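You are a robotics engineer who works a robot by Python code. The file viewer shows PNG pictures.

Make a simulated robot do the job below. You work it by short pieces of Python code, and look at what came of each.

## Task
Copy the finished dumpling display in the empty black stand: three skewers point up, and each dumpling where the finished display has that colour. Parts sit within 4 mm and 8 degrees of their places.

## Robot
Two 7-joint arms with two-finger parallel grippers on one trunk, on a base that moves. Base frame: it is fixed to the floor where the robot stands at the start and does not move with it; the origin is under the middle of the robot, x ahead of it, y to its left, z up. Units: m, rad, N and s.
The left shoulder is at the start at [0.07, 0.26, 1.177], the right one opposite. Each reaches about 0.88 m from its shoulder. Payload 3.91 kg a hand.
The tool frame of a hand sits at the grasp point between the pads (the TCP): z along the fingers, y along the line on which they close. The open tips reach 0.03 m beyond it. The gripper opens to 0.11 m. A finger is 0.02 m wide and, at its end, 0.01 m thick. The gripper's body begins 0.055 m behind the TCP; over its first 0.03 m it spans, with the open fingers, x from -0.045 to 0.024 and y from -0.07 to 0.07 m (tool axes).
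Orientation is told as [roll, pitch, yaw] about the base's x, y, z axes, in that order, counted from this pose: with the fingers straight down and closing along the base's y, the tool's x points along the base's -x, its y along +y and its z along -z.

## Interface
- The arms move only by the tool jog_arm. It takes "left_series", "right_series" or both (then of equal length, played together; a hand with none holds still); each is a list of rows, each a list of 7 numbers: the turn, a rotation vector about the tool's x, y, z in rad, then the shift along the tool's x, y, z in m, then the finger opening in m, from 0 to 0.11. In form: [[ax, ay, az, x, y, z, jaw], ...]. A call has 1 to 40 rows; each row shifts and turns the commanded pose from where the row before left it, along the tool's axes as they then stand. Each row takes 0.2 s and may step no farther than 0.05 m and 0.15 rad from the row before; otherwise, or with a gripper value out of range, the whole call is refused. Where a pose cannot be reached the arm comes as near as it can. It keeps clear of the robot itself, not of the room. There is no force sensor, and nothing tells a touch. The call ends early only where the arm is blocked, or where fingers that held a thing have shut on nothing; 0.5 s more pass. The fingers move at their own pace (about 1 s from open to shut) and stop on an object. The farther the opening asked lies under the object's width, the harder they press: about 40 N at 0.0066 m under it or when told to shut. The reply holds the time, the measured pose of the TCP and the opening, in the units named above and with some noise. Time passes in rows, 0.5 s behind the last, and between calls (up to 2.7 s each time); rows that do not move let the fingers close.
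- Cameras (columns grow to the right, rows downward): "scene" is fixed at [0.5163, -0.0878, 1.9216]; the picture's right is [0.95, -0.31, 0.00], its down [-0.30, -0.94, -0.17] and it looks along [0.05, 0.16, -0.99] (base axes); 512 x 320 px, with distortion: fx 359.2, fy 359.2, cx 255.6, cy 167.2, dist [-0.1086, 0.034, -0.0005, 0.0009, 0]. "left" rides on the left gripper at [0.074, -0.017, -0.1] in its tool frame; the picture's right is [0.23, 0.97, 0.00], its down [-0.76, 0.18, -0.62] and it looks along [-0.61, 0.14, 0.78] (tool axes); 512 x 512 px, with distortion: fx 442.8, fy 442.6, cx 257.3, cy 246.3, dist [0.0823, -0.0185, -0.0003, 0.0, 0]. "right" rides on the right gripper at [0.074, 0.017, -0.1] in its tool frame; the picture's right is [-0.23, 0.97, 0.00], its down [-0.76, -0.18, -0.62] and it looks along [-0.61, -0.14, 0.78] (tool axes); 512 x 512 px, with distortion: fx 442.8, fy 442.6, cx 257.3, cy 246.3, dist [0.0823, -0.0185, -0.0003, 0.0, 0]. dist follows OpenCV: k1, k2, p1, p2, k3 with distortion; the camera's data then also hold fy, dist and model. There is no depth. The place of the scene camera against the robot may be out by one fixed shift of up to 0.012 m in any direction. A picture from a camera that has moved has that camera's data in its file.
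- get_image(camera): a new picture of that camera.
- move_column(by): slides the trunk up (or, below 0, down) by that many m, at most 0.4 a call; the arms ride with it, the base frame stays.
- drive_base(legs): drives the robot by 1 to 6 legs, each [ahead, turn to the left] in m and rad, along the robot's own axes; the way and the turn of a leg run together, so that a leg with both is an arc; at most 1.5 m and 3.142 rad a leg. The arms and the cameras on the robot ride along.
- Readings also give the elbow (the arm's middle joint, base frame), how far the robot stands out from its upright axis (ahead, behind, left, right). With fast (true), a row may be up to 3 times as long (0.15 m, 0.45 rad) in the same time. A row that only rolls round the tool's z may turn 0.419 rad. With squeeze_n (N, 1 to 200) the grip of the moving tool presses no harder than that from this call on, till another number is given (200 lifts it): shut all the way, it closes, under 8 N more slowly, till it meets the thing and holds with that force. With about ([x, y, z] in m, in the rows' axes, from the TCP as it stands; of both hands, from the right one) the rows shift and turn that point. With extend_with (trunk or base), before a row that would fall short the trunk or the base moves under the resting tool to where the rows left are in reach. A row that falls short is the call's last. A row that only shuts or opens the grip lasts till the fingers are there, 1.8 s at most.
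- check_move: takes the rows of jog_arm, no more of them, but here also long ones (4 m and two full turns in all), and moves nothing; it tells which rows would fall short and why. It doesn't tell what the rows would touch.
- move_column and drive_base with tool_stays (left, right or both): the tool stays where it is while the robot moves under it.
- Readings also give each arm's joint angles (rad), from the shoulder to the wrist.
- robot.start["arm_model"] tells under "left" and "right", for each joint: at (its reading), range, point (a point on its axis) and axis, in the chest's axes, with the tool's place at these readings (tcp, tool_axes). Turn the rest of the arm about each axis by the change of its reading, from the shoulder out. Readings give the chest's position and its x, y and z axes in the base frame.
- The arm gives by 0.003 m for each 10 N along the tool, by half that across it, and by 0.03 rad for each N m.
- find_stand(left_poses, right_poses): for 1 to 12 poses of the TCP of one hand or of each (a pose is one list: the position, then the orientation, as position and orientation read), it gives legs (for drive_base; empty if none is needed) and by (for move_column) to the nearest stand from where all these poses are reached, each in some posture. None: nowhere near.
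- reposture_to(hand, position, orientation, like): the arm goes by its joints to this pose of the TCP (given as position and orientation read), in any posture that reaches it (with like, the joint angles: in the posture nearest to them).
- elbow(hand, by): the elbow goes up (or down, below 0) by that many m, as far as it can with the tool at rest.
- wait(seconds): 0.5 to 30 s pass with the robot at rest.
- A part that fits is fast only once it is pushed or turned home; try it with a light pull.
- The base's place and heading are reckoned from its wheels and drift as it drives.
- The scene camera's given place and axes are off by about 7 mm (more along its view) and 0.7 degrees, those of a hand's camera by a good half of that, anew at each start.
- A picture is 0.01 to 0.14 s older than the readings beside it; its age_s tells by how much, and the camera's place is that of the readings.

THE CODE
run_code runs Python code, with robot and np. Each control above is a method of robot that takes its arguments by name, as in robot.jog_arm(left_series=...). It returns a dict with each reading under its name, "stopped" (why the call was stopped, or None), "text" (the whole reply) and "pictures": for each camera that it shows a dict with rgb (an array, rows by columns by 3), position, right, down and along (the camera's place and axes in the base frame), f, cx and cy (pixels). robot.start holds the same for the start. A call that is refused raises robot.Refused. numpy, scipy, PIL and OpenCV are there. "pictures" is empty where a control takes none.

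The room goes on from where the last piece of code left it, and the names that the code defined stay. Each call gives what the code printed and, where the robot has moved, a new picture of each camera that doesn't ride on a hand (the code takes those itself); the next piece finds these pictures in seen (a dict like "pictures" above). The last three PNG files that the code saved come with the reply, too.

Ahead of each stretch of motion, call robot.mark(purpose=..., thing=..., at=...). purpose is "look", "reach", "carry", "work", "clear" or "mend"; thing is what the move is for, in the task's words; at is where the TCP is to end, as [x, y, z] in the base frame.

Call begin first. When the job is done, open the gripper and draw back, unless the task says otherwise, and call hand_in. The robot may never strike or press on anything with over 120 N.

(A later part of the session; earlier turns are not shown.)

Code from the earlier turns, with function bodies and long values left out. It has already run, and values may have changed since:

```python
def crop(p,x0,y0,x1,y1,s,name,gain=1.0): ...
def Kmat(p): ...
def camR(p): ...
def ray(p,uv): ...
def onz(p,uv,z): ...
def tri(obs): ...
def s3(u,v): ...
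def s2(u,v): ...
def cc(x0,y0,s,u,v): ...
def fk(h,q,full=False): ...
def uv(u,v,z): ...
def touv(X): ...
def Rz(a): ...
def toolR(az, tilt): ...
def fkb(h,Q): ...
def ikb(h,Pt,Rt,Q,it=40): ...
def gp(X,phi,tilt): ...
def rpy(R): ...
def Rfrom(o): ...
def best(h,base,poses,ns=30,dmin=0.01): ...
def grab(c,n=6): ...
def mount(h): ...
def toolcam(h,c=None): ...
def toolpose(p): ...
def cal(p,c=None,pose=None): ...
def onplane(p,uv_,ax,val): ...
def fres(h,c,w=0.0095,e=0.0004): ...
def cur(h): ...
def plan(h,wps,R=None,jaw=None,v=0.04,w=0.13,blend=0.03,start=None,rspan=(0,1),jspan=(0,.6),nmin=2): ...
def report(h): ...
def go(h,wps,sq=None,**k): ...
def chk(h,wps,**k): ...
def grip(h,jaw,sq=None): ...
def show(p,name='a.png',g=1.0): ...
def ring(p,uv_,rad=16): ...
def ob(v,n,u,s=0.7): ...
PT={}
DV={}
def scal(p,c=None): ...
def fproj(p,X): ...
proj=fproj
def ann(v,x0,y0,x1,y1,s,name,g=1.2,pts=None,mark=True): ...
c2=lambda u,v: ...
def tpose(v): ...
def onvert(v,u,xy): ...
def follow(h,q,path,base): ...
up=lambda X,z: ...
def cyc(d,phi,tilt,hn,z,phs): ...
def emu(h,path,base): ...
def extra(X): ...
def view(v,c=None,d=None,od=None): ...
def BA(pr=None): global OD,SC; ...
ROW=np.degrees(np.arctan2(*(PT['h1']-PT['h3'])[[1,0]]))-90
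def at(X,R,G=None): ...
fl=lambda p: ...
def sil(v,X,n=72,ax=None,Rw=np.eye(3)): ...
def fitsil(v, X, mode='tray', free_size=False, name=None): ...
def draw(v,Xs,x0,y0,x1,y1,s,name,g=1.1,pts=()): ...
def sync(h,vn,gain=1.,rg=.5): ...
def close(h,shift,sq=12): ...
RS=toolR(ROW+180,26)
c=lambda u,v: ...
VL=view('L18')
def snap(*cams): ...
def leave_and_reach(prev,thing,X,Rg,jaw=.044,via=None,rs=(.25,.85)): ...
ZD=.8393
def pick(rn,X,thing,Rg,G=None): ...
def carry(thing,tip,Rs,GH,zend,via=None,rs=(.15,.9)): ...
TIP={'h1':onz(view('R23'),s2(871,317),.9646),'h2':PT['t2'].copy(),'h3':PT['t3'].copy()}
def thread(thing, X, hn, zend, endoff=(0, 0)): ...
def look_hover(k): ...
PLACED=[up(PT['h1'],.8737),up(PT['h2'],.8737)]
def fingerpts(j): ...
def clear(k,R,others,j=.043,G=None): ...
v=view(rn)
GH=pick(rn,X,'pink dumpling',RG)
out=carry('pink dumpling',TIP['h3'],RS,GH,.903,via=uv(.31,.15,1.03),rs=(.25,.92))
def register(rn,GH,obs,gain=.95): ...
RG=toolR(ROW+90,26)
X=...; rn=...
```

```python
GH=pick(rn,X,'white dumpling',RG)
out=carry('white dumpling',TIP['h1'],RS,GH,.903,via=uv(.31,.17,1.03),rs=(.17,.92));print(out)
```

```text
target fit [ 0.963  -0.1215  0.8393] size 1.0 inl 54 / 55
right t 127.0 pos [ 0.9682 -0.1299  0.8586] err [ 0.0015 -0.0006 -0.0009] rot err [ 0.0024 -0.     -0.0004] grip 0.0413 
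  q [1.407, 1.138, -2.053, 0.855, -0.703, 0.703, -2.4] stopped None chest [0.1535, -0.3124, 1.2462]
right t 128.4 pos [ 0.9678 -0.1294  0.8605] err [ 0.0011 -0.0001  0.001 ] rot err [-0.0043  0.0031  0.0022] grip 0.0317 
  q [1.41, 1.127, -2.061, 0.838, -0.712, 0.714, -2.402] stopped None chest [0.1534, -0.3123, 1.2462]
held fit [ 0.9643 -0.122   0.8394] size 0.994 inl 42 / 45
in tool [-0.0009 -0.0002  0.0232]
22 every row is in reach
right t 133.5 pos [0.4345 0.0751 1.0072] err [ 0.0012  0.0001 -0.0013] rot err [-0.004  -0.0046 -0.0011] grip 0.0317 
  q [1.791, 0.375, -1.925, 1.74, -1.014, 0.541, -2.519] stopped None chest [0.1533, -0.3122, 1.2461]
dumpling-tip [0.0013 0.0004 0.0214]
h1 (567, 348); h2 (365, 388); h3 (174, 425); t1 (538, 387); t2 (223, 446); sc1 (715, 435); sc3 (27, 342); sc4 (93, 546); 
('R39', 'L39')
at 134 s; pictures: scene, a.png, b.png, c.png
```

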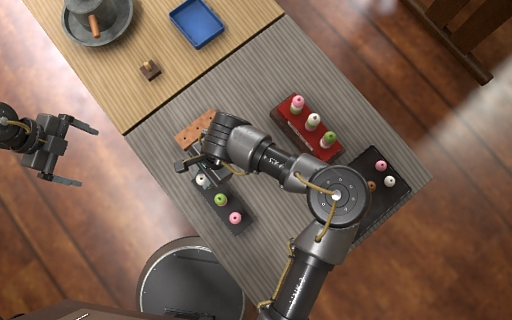

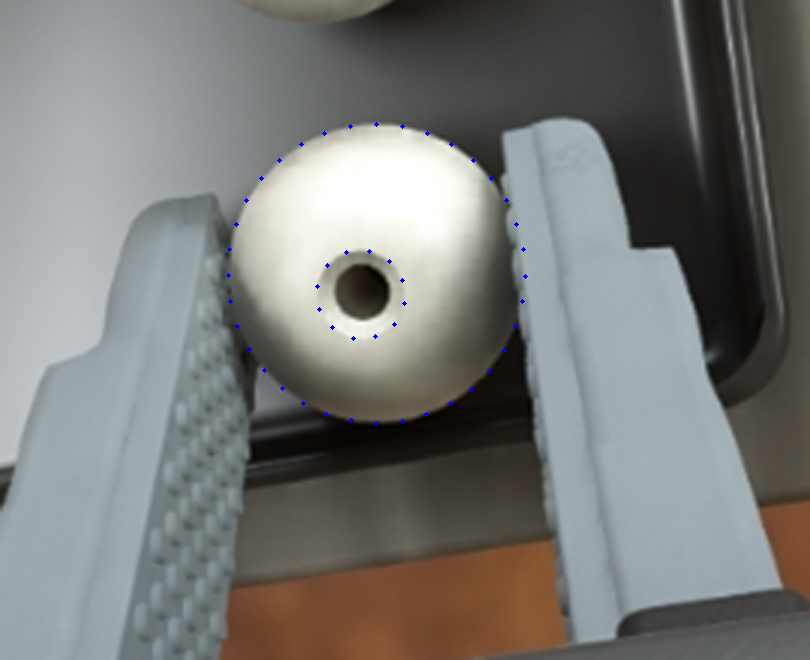

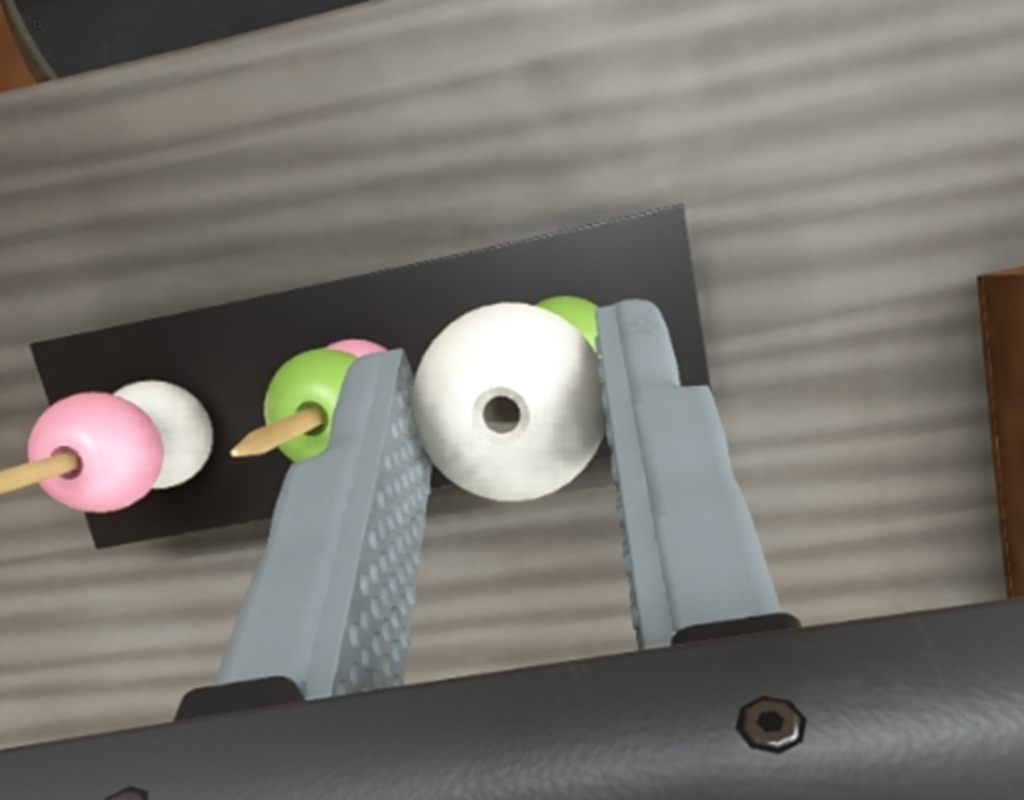

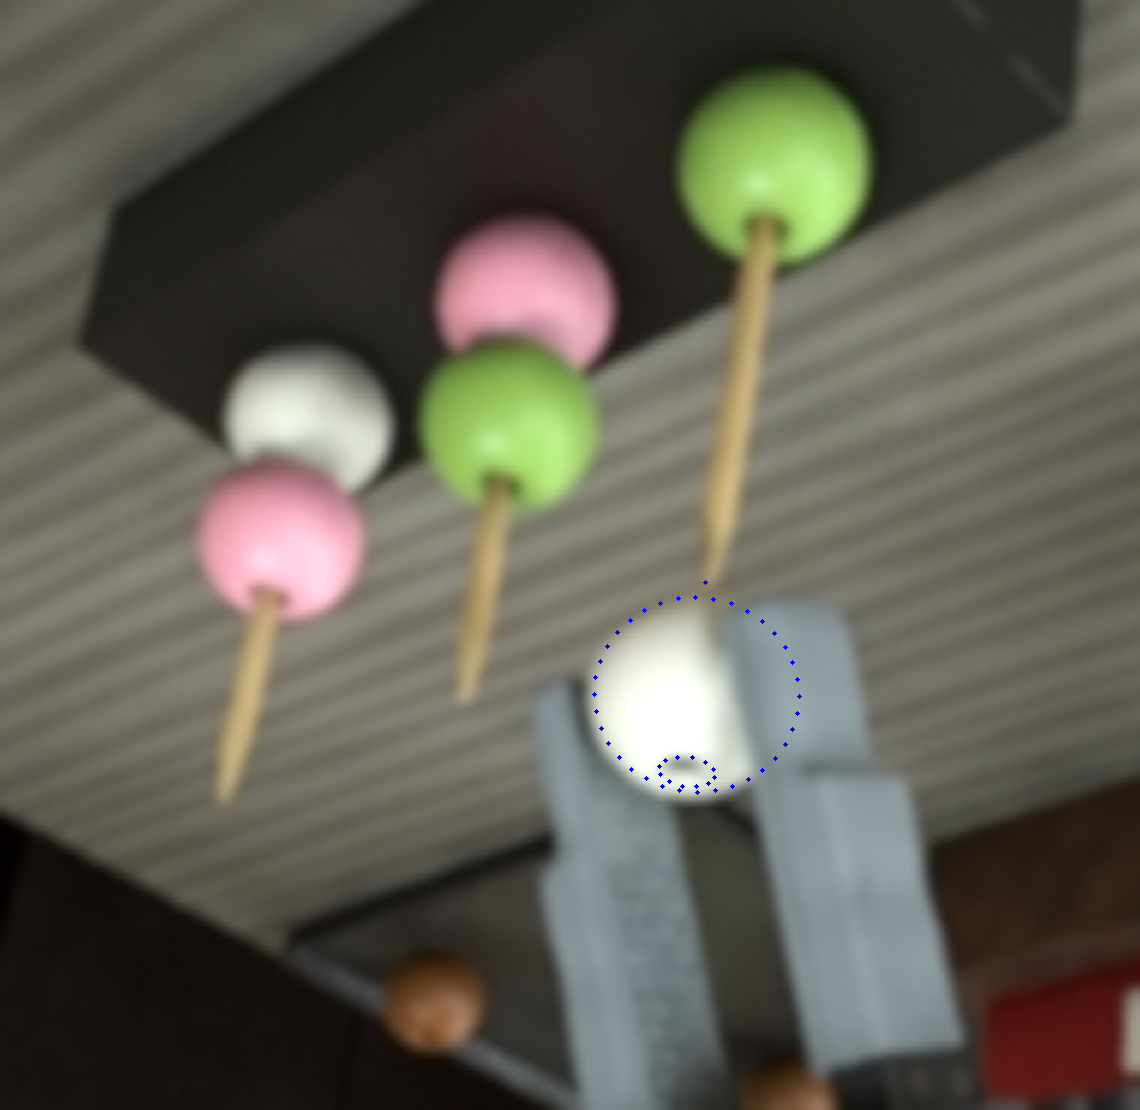

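```python
X=register('R39',GH,{'sc3':(29,343),'sc4':(96,549),'tiph2':(235,452)});print(X-TIP['h1'])
v=view('R39');PT['sc2']=onz(v,s2(684,203),.859);print(PT['sc2'],onz(view('R31'),s2(897,164),.859),onz(view('R23'),s2(914,152),.859))
if np.linalg.norm((X-TIP['h1'])[:2])<.003: print(thread('white dumpling',X,'h1',.903,endoff=(0,.0003)))
```

```text
reg [array([-0.0003, -0.0006,  0.    ]), array([-0.0009, -0.0012,  0.    ]), array([-0.0006, -0.0004,  0.    ])]
[ 0.0007 -0.0003  0.0214]
[0.3779 0.0992 0.859 ] [0.378  0.0986 0.859 ] [0.3781 0.0987 0.859 ]
right t 136.0 pos [0.4331 0.0789 0.9246] err [ 0.0003 -0.0003 -0.001 ] rot err [-0.004  -0.0046 -0.0011] grip 0.0317 
  q [1.644, 0.335, -1.993, 1.644, -0.949, 0.44, -2.604] stopped None chest [0.1534, -0.3121, 1.2461]
h1 (535, 370); h2 (253, 426); sc1 (745, 493); toph1 (444, 469); 
('R40', 'L40')
at 136 s; pictures: scene, b.png, c.png
```

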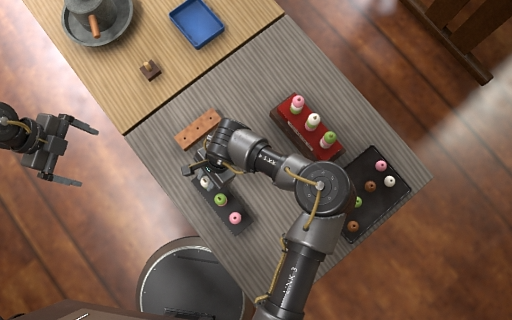

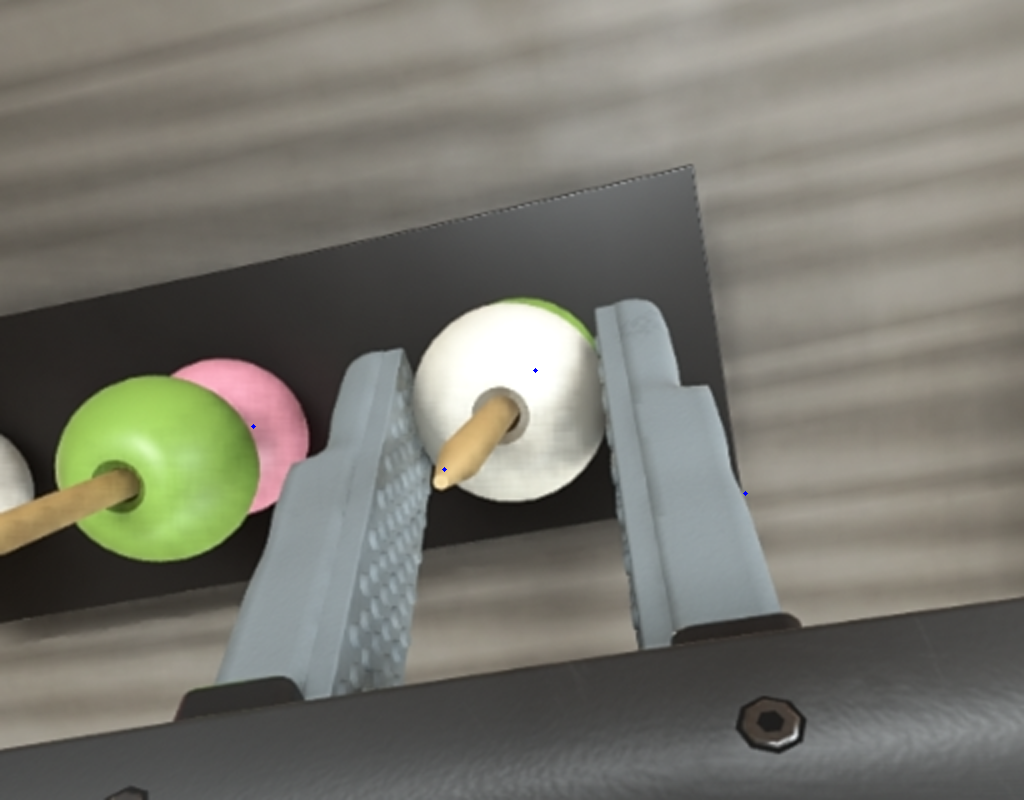

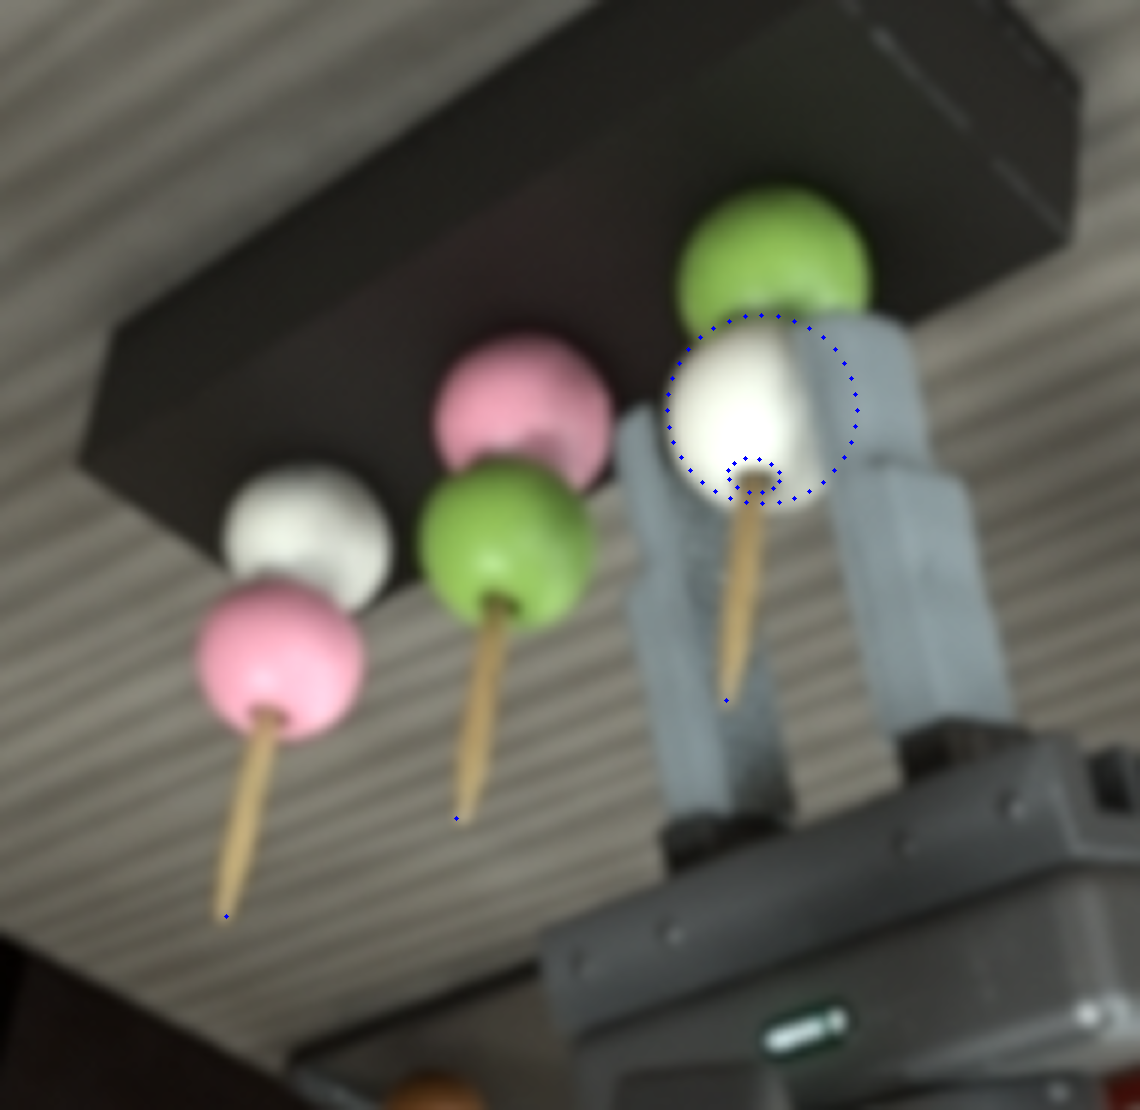

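```python
PT['sc2']=np.array([.378,.0988,.859])
PLACED.append(up(PT['h1'],.903));register('R40',GH,{'sc2':(693,163)});TIP['h1']=onz(view('R40'),s2(441,482),.9646);print(TIP['h1']-PT['h1'])
RG=toolR(ROW+115,26)
if leave_and_reach('white dumpling','green dumpling',up(PT['g2'],ZD),RG,jaw=.043,via=uv(.32,.16,1.03),rs=(.2,.85)): rn,X=look_hover('g2')
```

```text
reg [array([-0.0009,  0.0004,  0.    ])]
[0.0005 0.0003 0.1055]
right t 136.5 pos [0.4336 0.0781 0.9247] err [ 0.0008 -0.0011 -0.0009] rot err [-0.004  -0.0046 -0.0011] grip 0.0435 
  q [1.644, 0.335, -1.993, 1.646, -0.948, 0.438, -2.602] stopped None chest [0.1533, -0.3121, 1.2461]
19 every row is in reach
right t 140.6 pos [ 0.8391 -0.1129  0.8933] err [ 0.0017  0.0004 -0.0022] rot err [-0.0052  0.0024  0.0034] grip 0.0435 
  q [1.66, 1.246, -2.138, 1.415, -0.864, 0.492, -2.578] stopped None chest [0.1536, -0.3121, 1.2462]
g2 fit [ 0.8294 -0.1078  0.8393] size 1.0 inl 65 / 65
shift [-0.0016 -0.0004  0.    ]
at 141 s; pictures: scene, a.png, b.png, c.png
```

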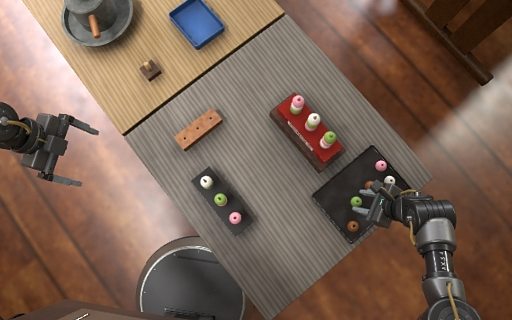

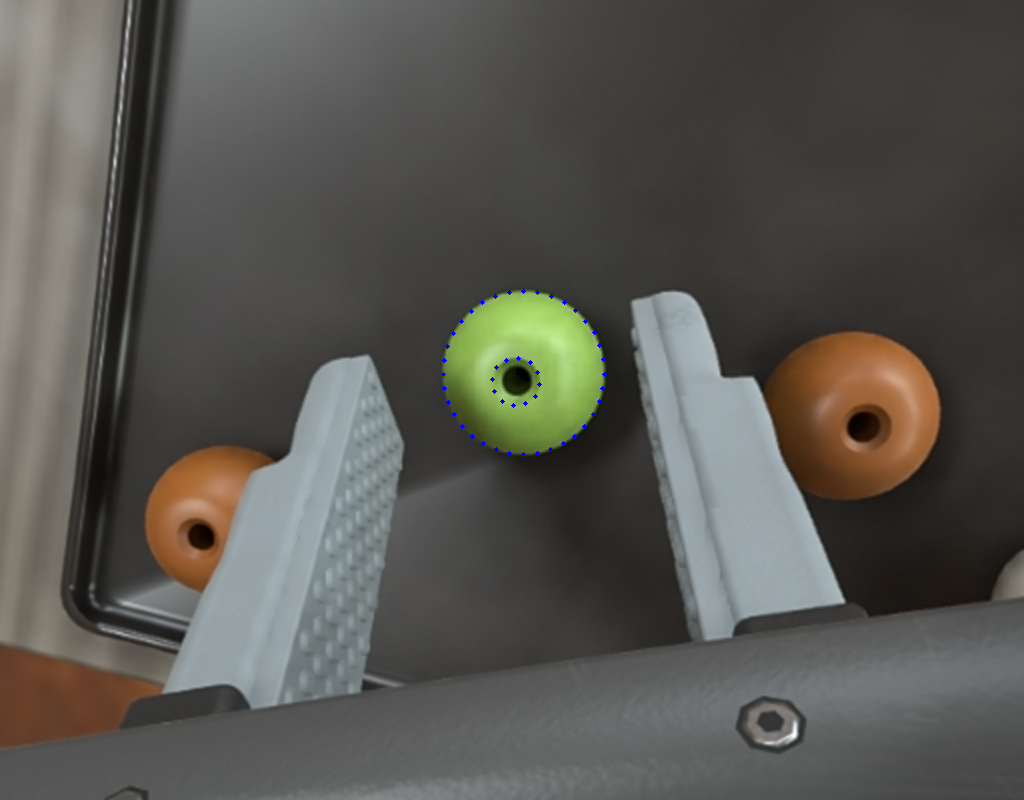

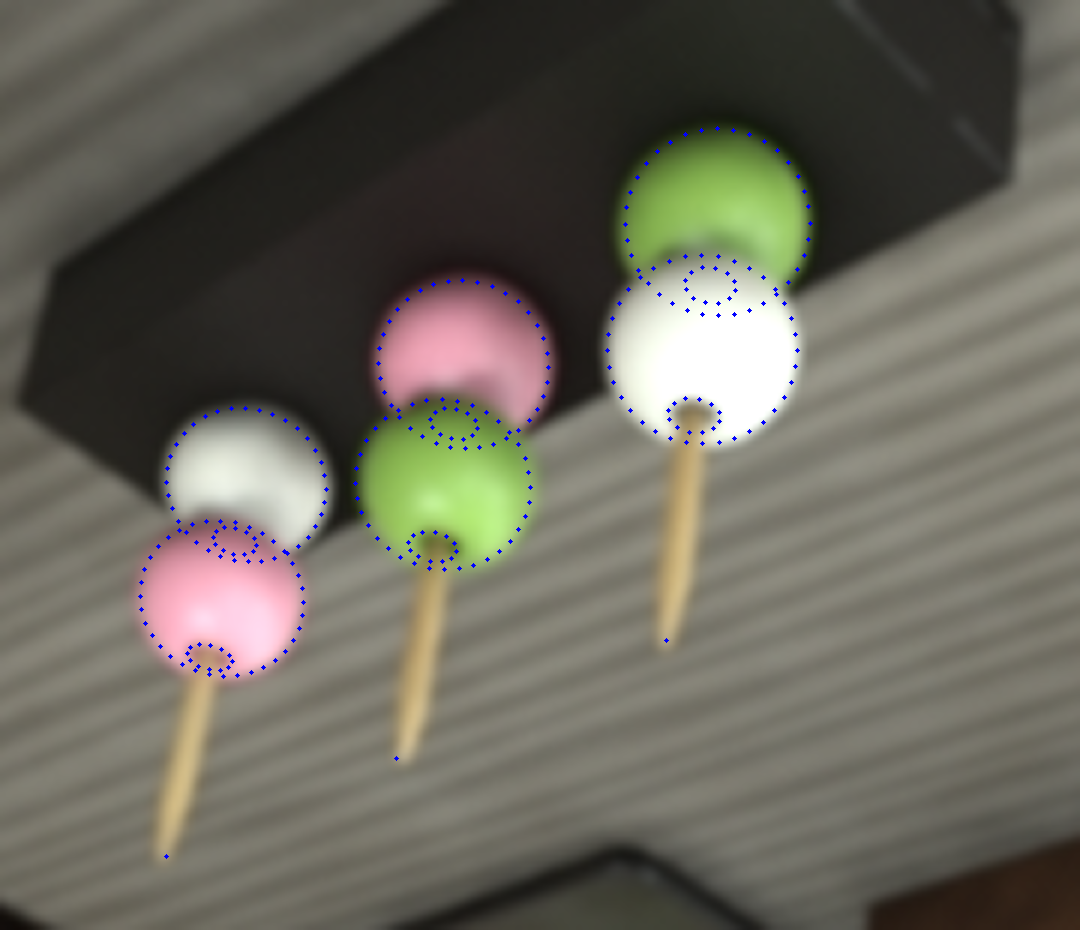

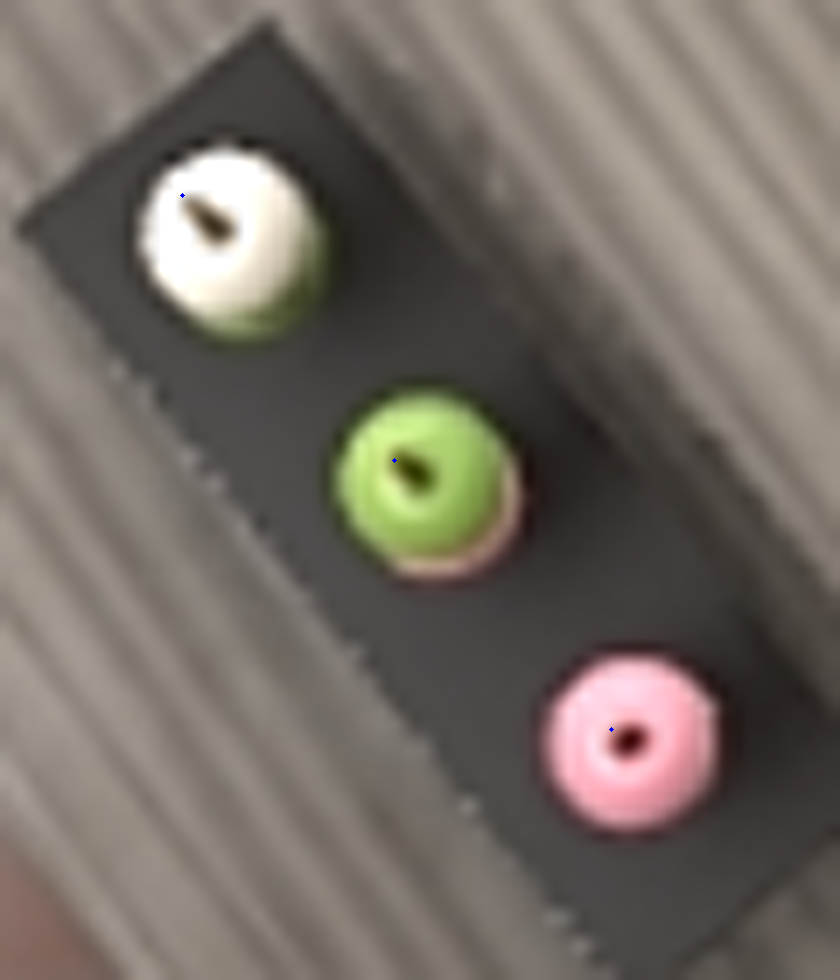

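```python
GH=pick(rn,X,'green dumpling',RG)
out=carry('green dumpling',TIP['h3'],RS,GH,.9324,via=uv(.29,.17,1.03),rs=(.17,.92));print(out)
```

```text
target fit [ 0.8294 -0.1078  0.8393] size 1.0 inl 65 / 65
right t 142.4 pos [ 0.8369 -0.1121  0.8606] err [0.0007 0.0009 0.0011] rot err [ 0.0028 -0.0023 -0.004 ] grip 0.0435 
  q [1.553, 1.223, -2.131, 1.386, -0.754, 0.483, -2.562] stopped None chest [0.1535, -0.3123, 1.2462]
right t 143.8 pos [ 0.8376 -0.1125  0.8604] err [0.0014 0.0005 0.0009] rot err [ 0.0015 -0.0011 -0.0031] grip 0.0308 
  q [1.553, 1.222, -2.131, 1.386, -0.756, 0.483, -2.56] stopped None chest [0.1535, -0.3123, 1.2463]
held fit [ 0.831  -0.1085  0.8397] size 0.992 inl 49 / 50
in tool [-0.0018 -0.0002  0.023 ]
16 every row is in reach
right t 147.0 pos [ 0.4832 -0.0419  1.0084] err [ 0.0013  0.0016 -0.0002] rot err [ 0.0024  0.0012 -0.0011] grip 0.0308 
  q [1.822, 0.693, -1.93, 2.155, -1.019, 0.419, -2.459] stopped None chest [0.1526, -0.3127, 1.2476]
dumpling-tip [-0.0006  0.0002  0.0226]
h1 (1016, 260); h2 (775, 310); h3 (559, 354); t2 (885, 322); t3 (531, 395); sc3 (412, 267); sc4 (458, 484); 
('R43', 'L43')
at 147 s; pictures: scene, a.png, b.png, c.png
```

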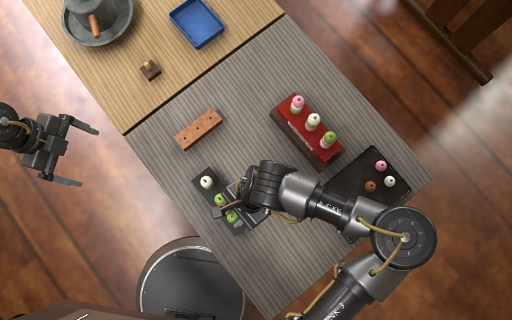

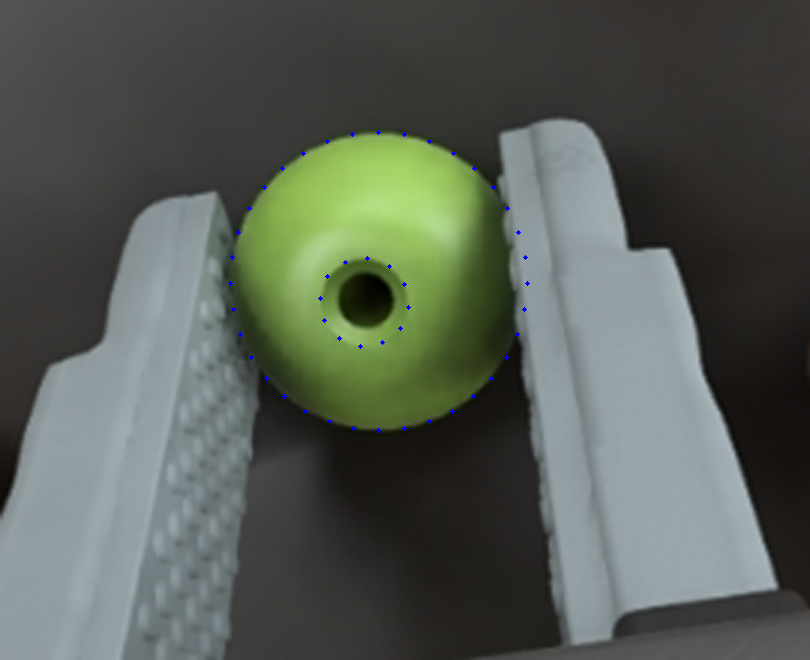

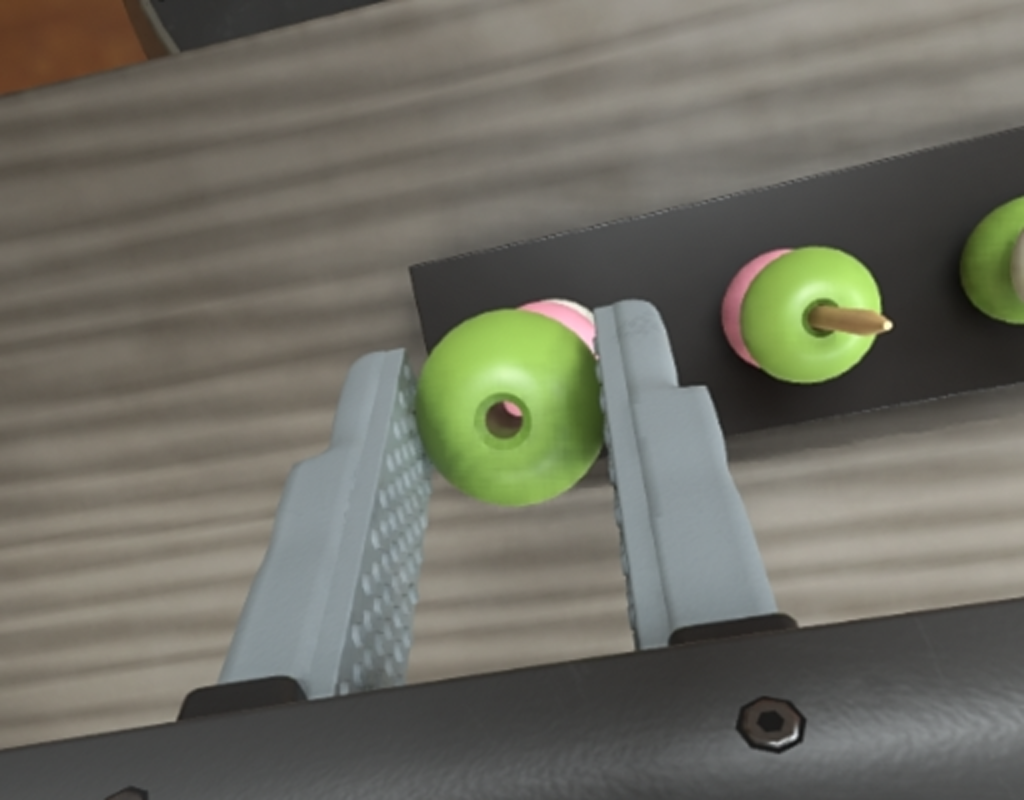

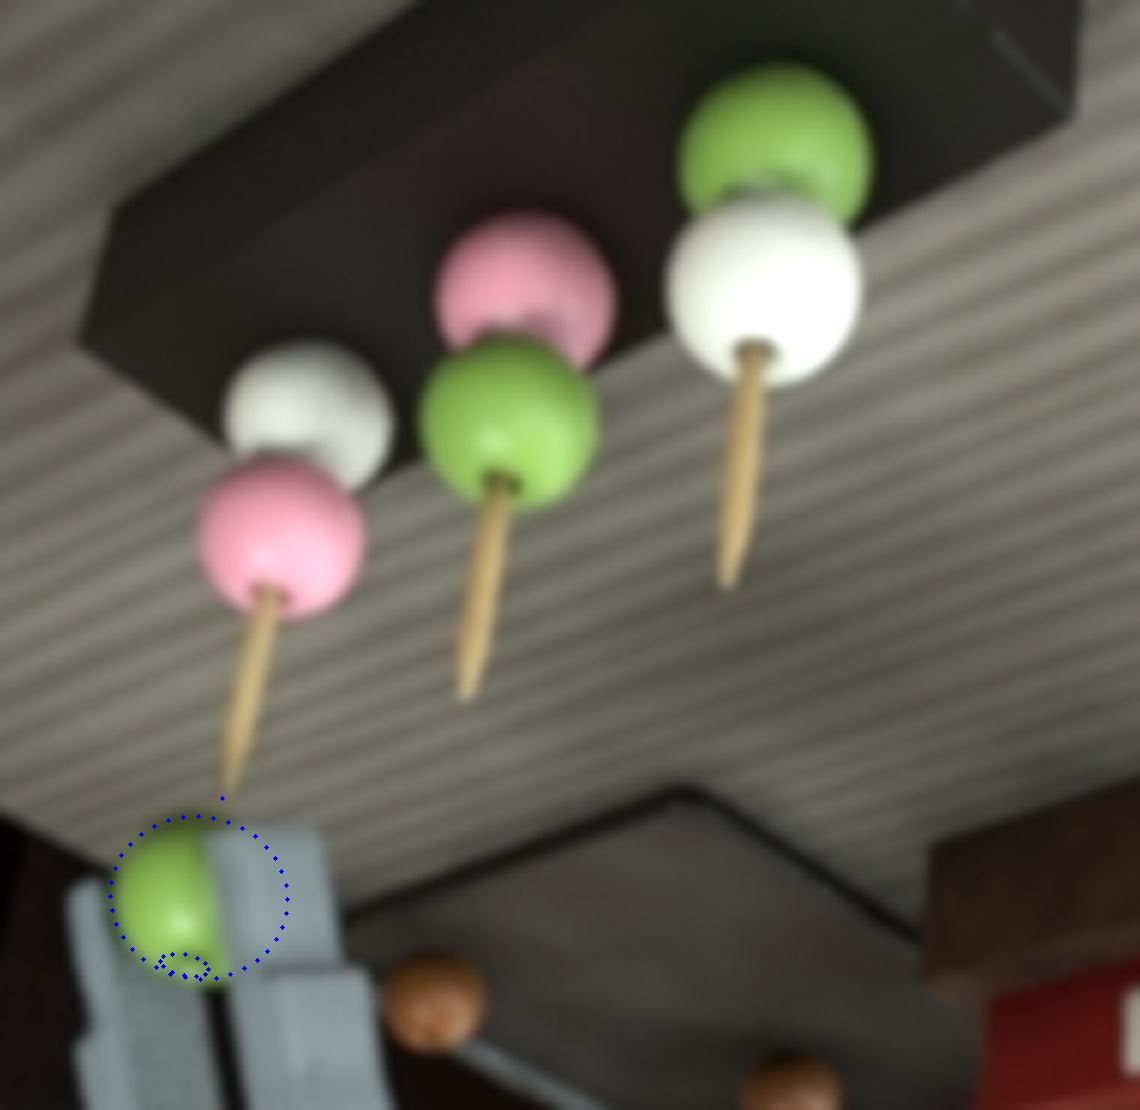

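```python
X=register('R43',GH,{'sc3':(408,266),'tiph2':(887,325)});print(X-TIP['h3'])
if np.linalg.norm((X-TIP['h3'])[:2])<.003: print(thread('green dumpling',X,'h3',.9324))
```

```text
reg [array([0.0002, 0.0012, 0.    ]), array([-0.0004,  0.0016,  0.    ])]
[-0.0006  0.0016  0.0226]
right t 148.9 pos [ 0.4817 -0.0429  0.9553] err [-0.0001  0.0008  0.0013] rot err [ 0.0024  0.0012 -0.0011] grip 0.0308 
  q [1.717, 0.668, -1.995, 2.105, -0.969, 0.311, -2.531] stopped None chest [0.1541, -0.311, 1.248]
h2 (816, 318); h3 (547, 372); sc3 (366, 265); sc4 (426, 529); toph2 (1015, 346); toph3 (497, 444); 
('R44', 'L44')
at 149 s; pictures: scene, b.png, c.png
```

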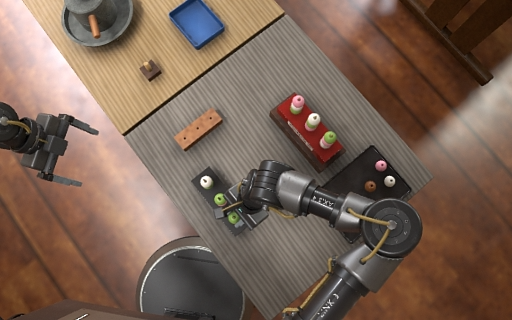

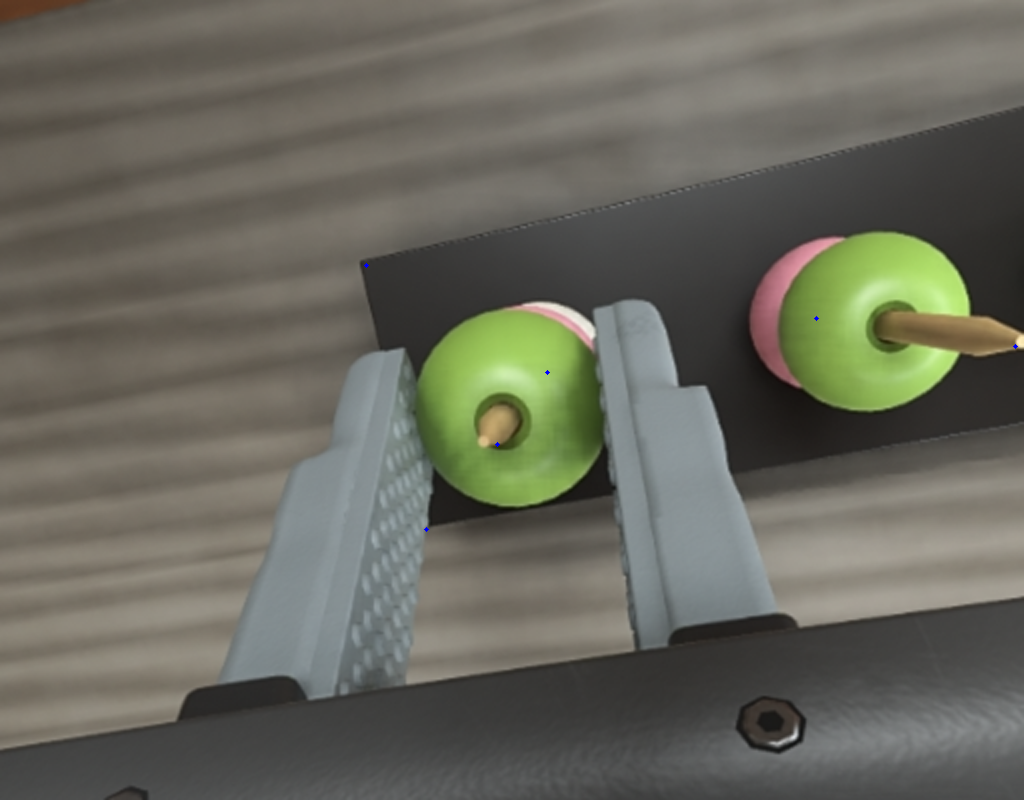

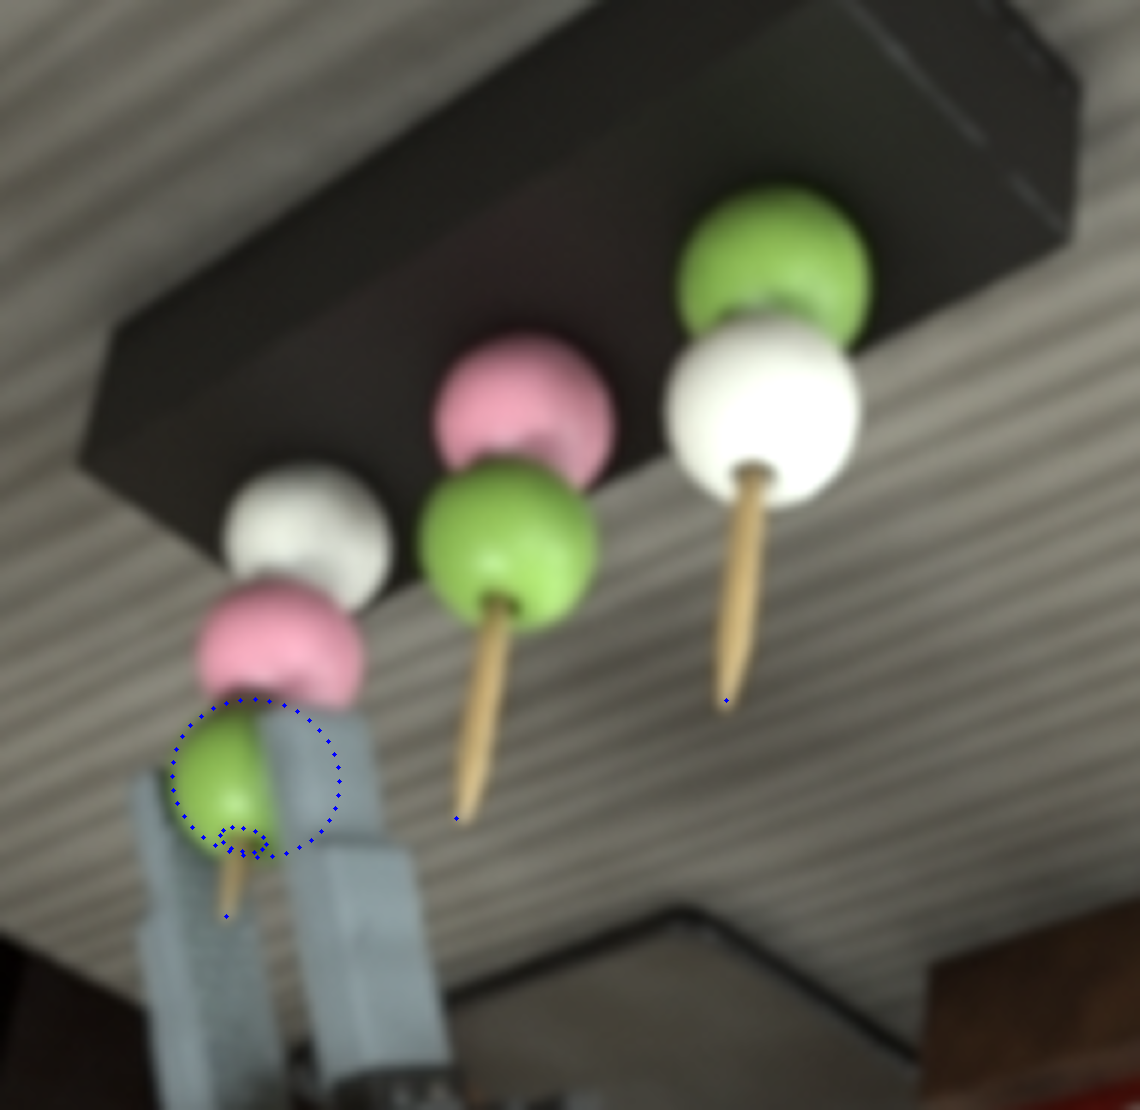

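```python
PLACED.append(up(PT['h3'],.9324))
RG=toolR(ROW+90,26)
if leave_and_reach('green dumpling','white dumpling',up(PT['w1'],ZD),RG,jaw=.0405,via=uv(.38,.13,1.03),rs=(.14,.85)): rn,X=look_hover('w1')
```

```text
right t 149.7 pos [ 0.4817 -0.0428  0.9551] err [-0.0001  0.0009  0.0011] rot err [ 0.0024  0.0012 -0.0011] grip 0.0408 
  q [1.717, 0.668, -1.995, 2.105, -0.969, 0.311, -2.531] stopped None chest [0.1542, -0.3111, 1.248]
21 every row is in reach
right t 154.1 pos [ 0.9527 -0.0889  0.8969] err [-0.0002 -0.0019  0.0014] rot err [-0.0034 -0.0043  0.0008] grip 0.0408 
  q [1.539, 1.117, -2.065, 0.946, -0.796, 0.625, -2.351] stopped None chest [0.1523, -0.3115, 1.2476]
w1 fit [ 0.9489 -0.08    0.8393] size 0.987 inl 43 / 43
shift [-0.0007 -0.0011  0.    ]
at 154 s; pictures: scene, a.png, b.png, c.png
```

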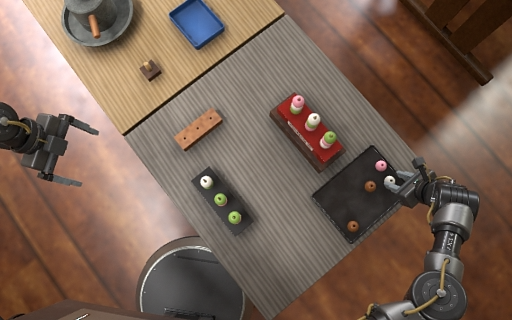

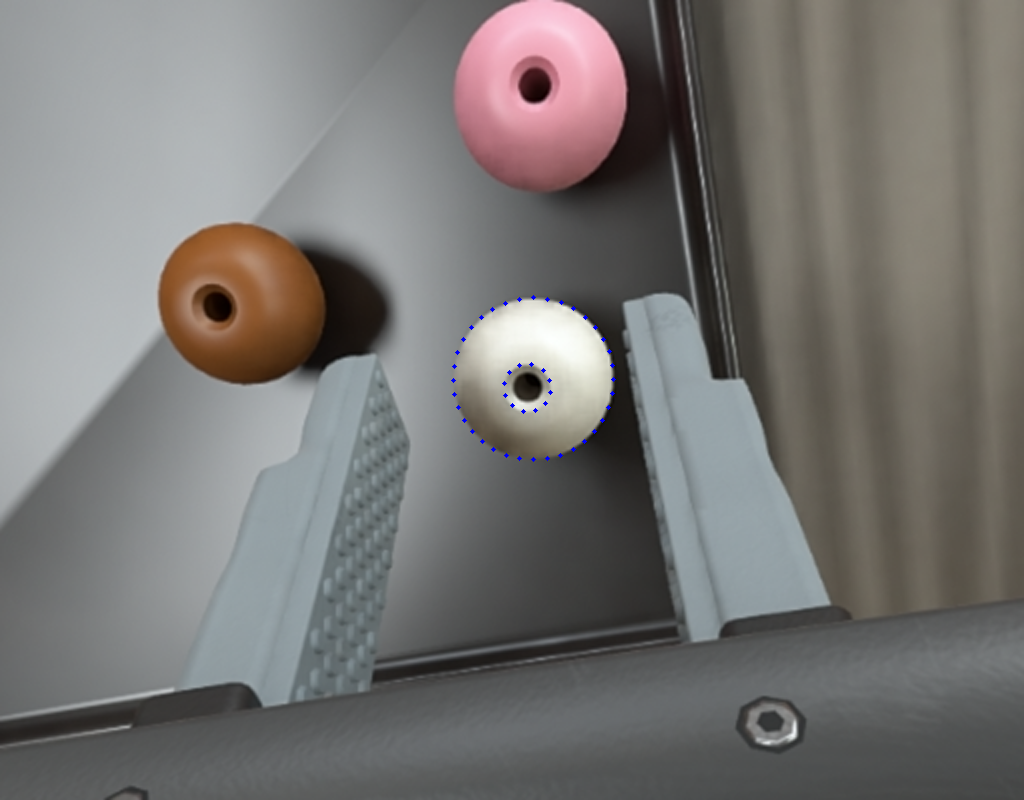

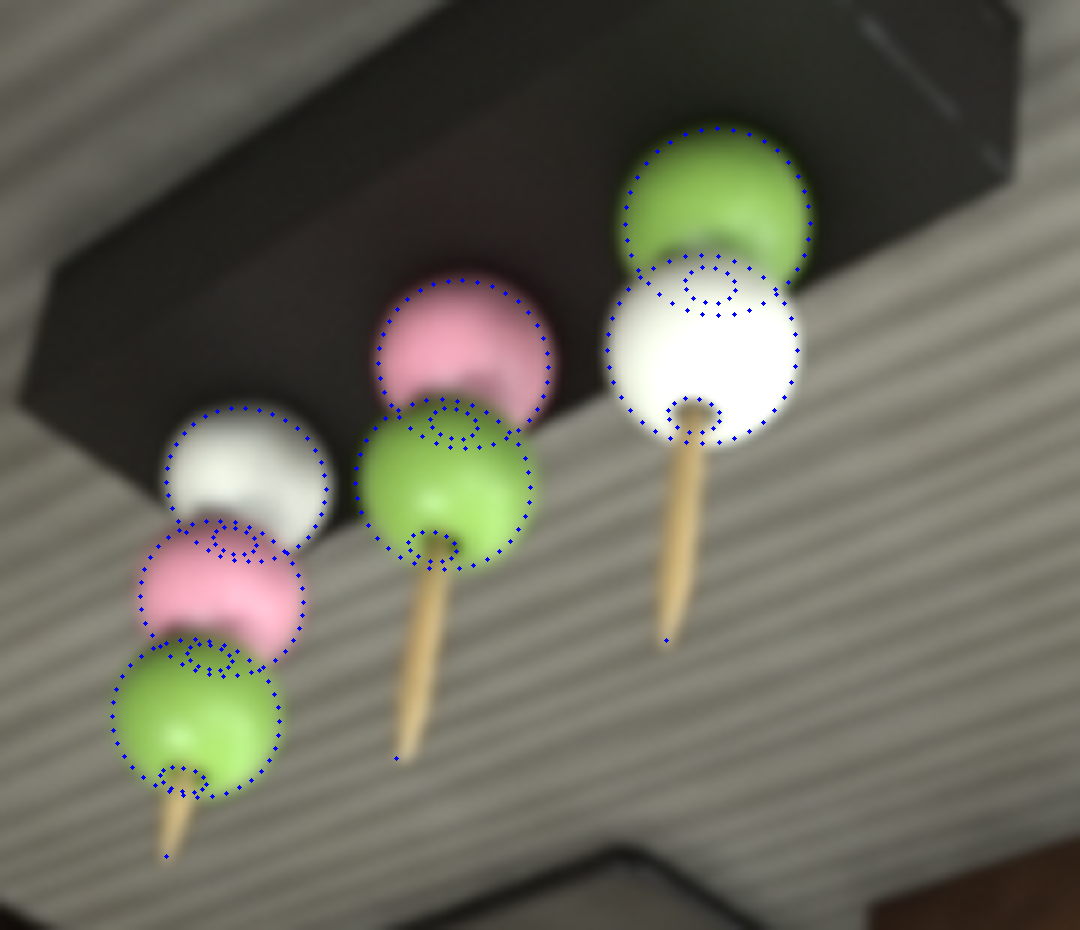

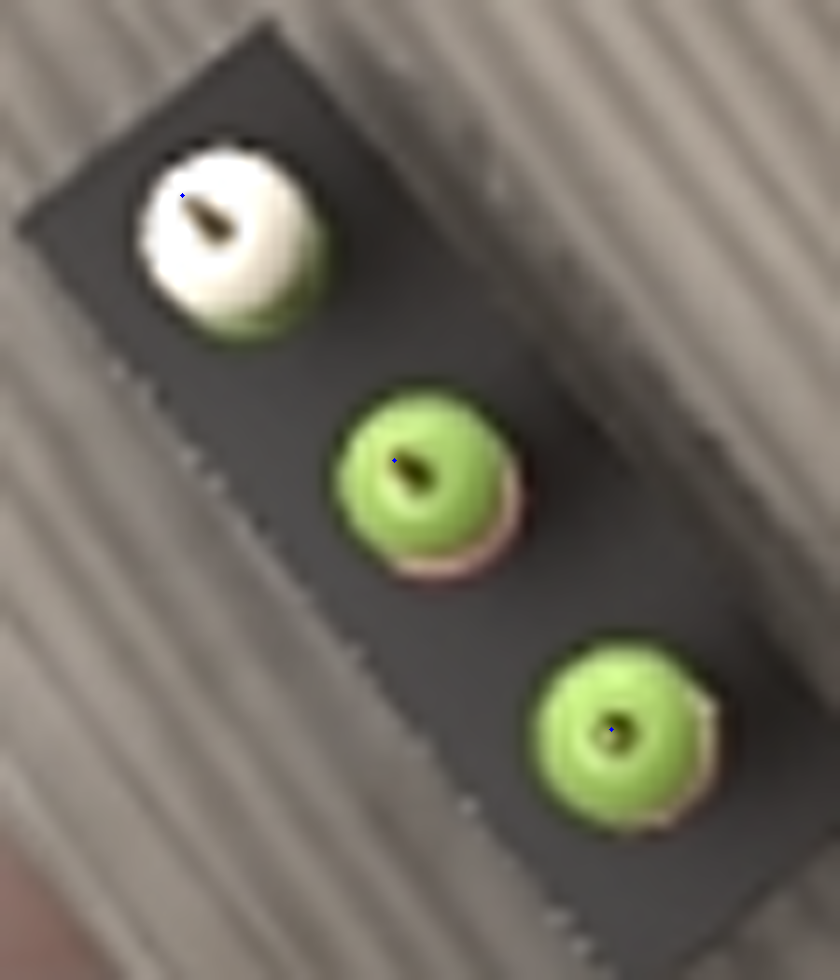

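```python
Y=fitsil(view(rn),up(PT['p2'],ZD),name='p2');print(touv(Y));PT['p2']=Y
GH=pick(rn,X,'white dumpling',RG)
RS2=toolR(ROW+150,26)
out=carry('white dumpling',TIP['h2'],RS2,GH,.9324,via=uv(.31,.17,1.03),rs=(.17,.92));print(out)
```

```text
p2 fit [ 0.9402 -0.0279  0.8393] size 0.992 inl 41 / 41
[0.557  0.1318 0.8393]
target fit [ 0.9489 -0.08    0.8393] size 0.989 inl 42 / 42
right t 155.4 pos [ 0.9539 -0.0863  0.8606] err [0.0012 0.0018 0.0011] rot err [0.0001 0.003  0.0004] grip 0.0408 
  q [1.419, 1.068, -2.047, 0.853, -0.702, 0.672, -2.334] stopped None chest [0.1522, -0.3117, 1.2476]
right t 156.6 pos [ 0.9546 -0.0854  0.8602] err [0.0019 0.0027 0.0007] rot err [0.0001 0.003  0.0004] grip 0.0316 
  q [1.415, 1.065, -2.047, 0.85, -0.7, 0.674, -2.334] stopped None chest [0.1522, -0.3117, 1.2476]
held fit [ 0.9504 -0.0797  0.8392] size 0.993 inl 35 / 36
in tool [-0.0026 -0.0002  0.0219]
20 every row is in reach
right t 160.6 pos [0.4573 0.0183 1.0099] err [0.0012 0.0022 0.0018] rot err [0.0009 0.0001 0.0004] grip 0.0316 
  q [1.806, 0.644, -1.922, 2.117, -0.874, 0.227, -1.932] stopped None chest [0.1526, -0.3117, 1.2477]
dumpling-tip [0.0017 0.003  0.0234]
h1 (707, 209); h2 (538, 358); h3 (388, 491); t1 (770, 158); t2 (497, 399); t3 (269, 603); sc1 (898, 204); sc3 (233, 487); sc4 (373, 639); 
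('R47', 'L47')
at 161 s; pictures: scene, a.png, b.png, c.png
```

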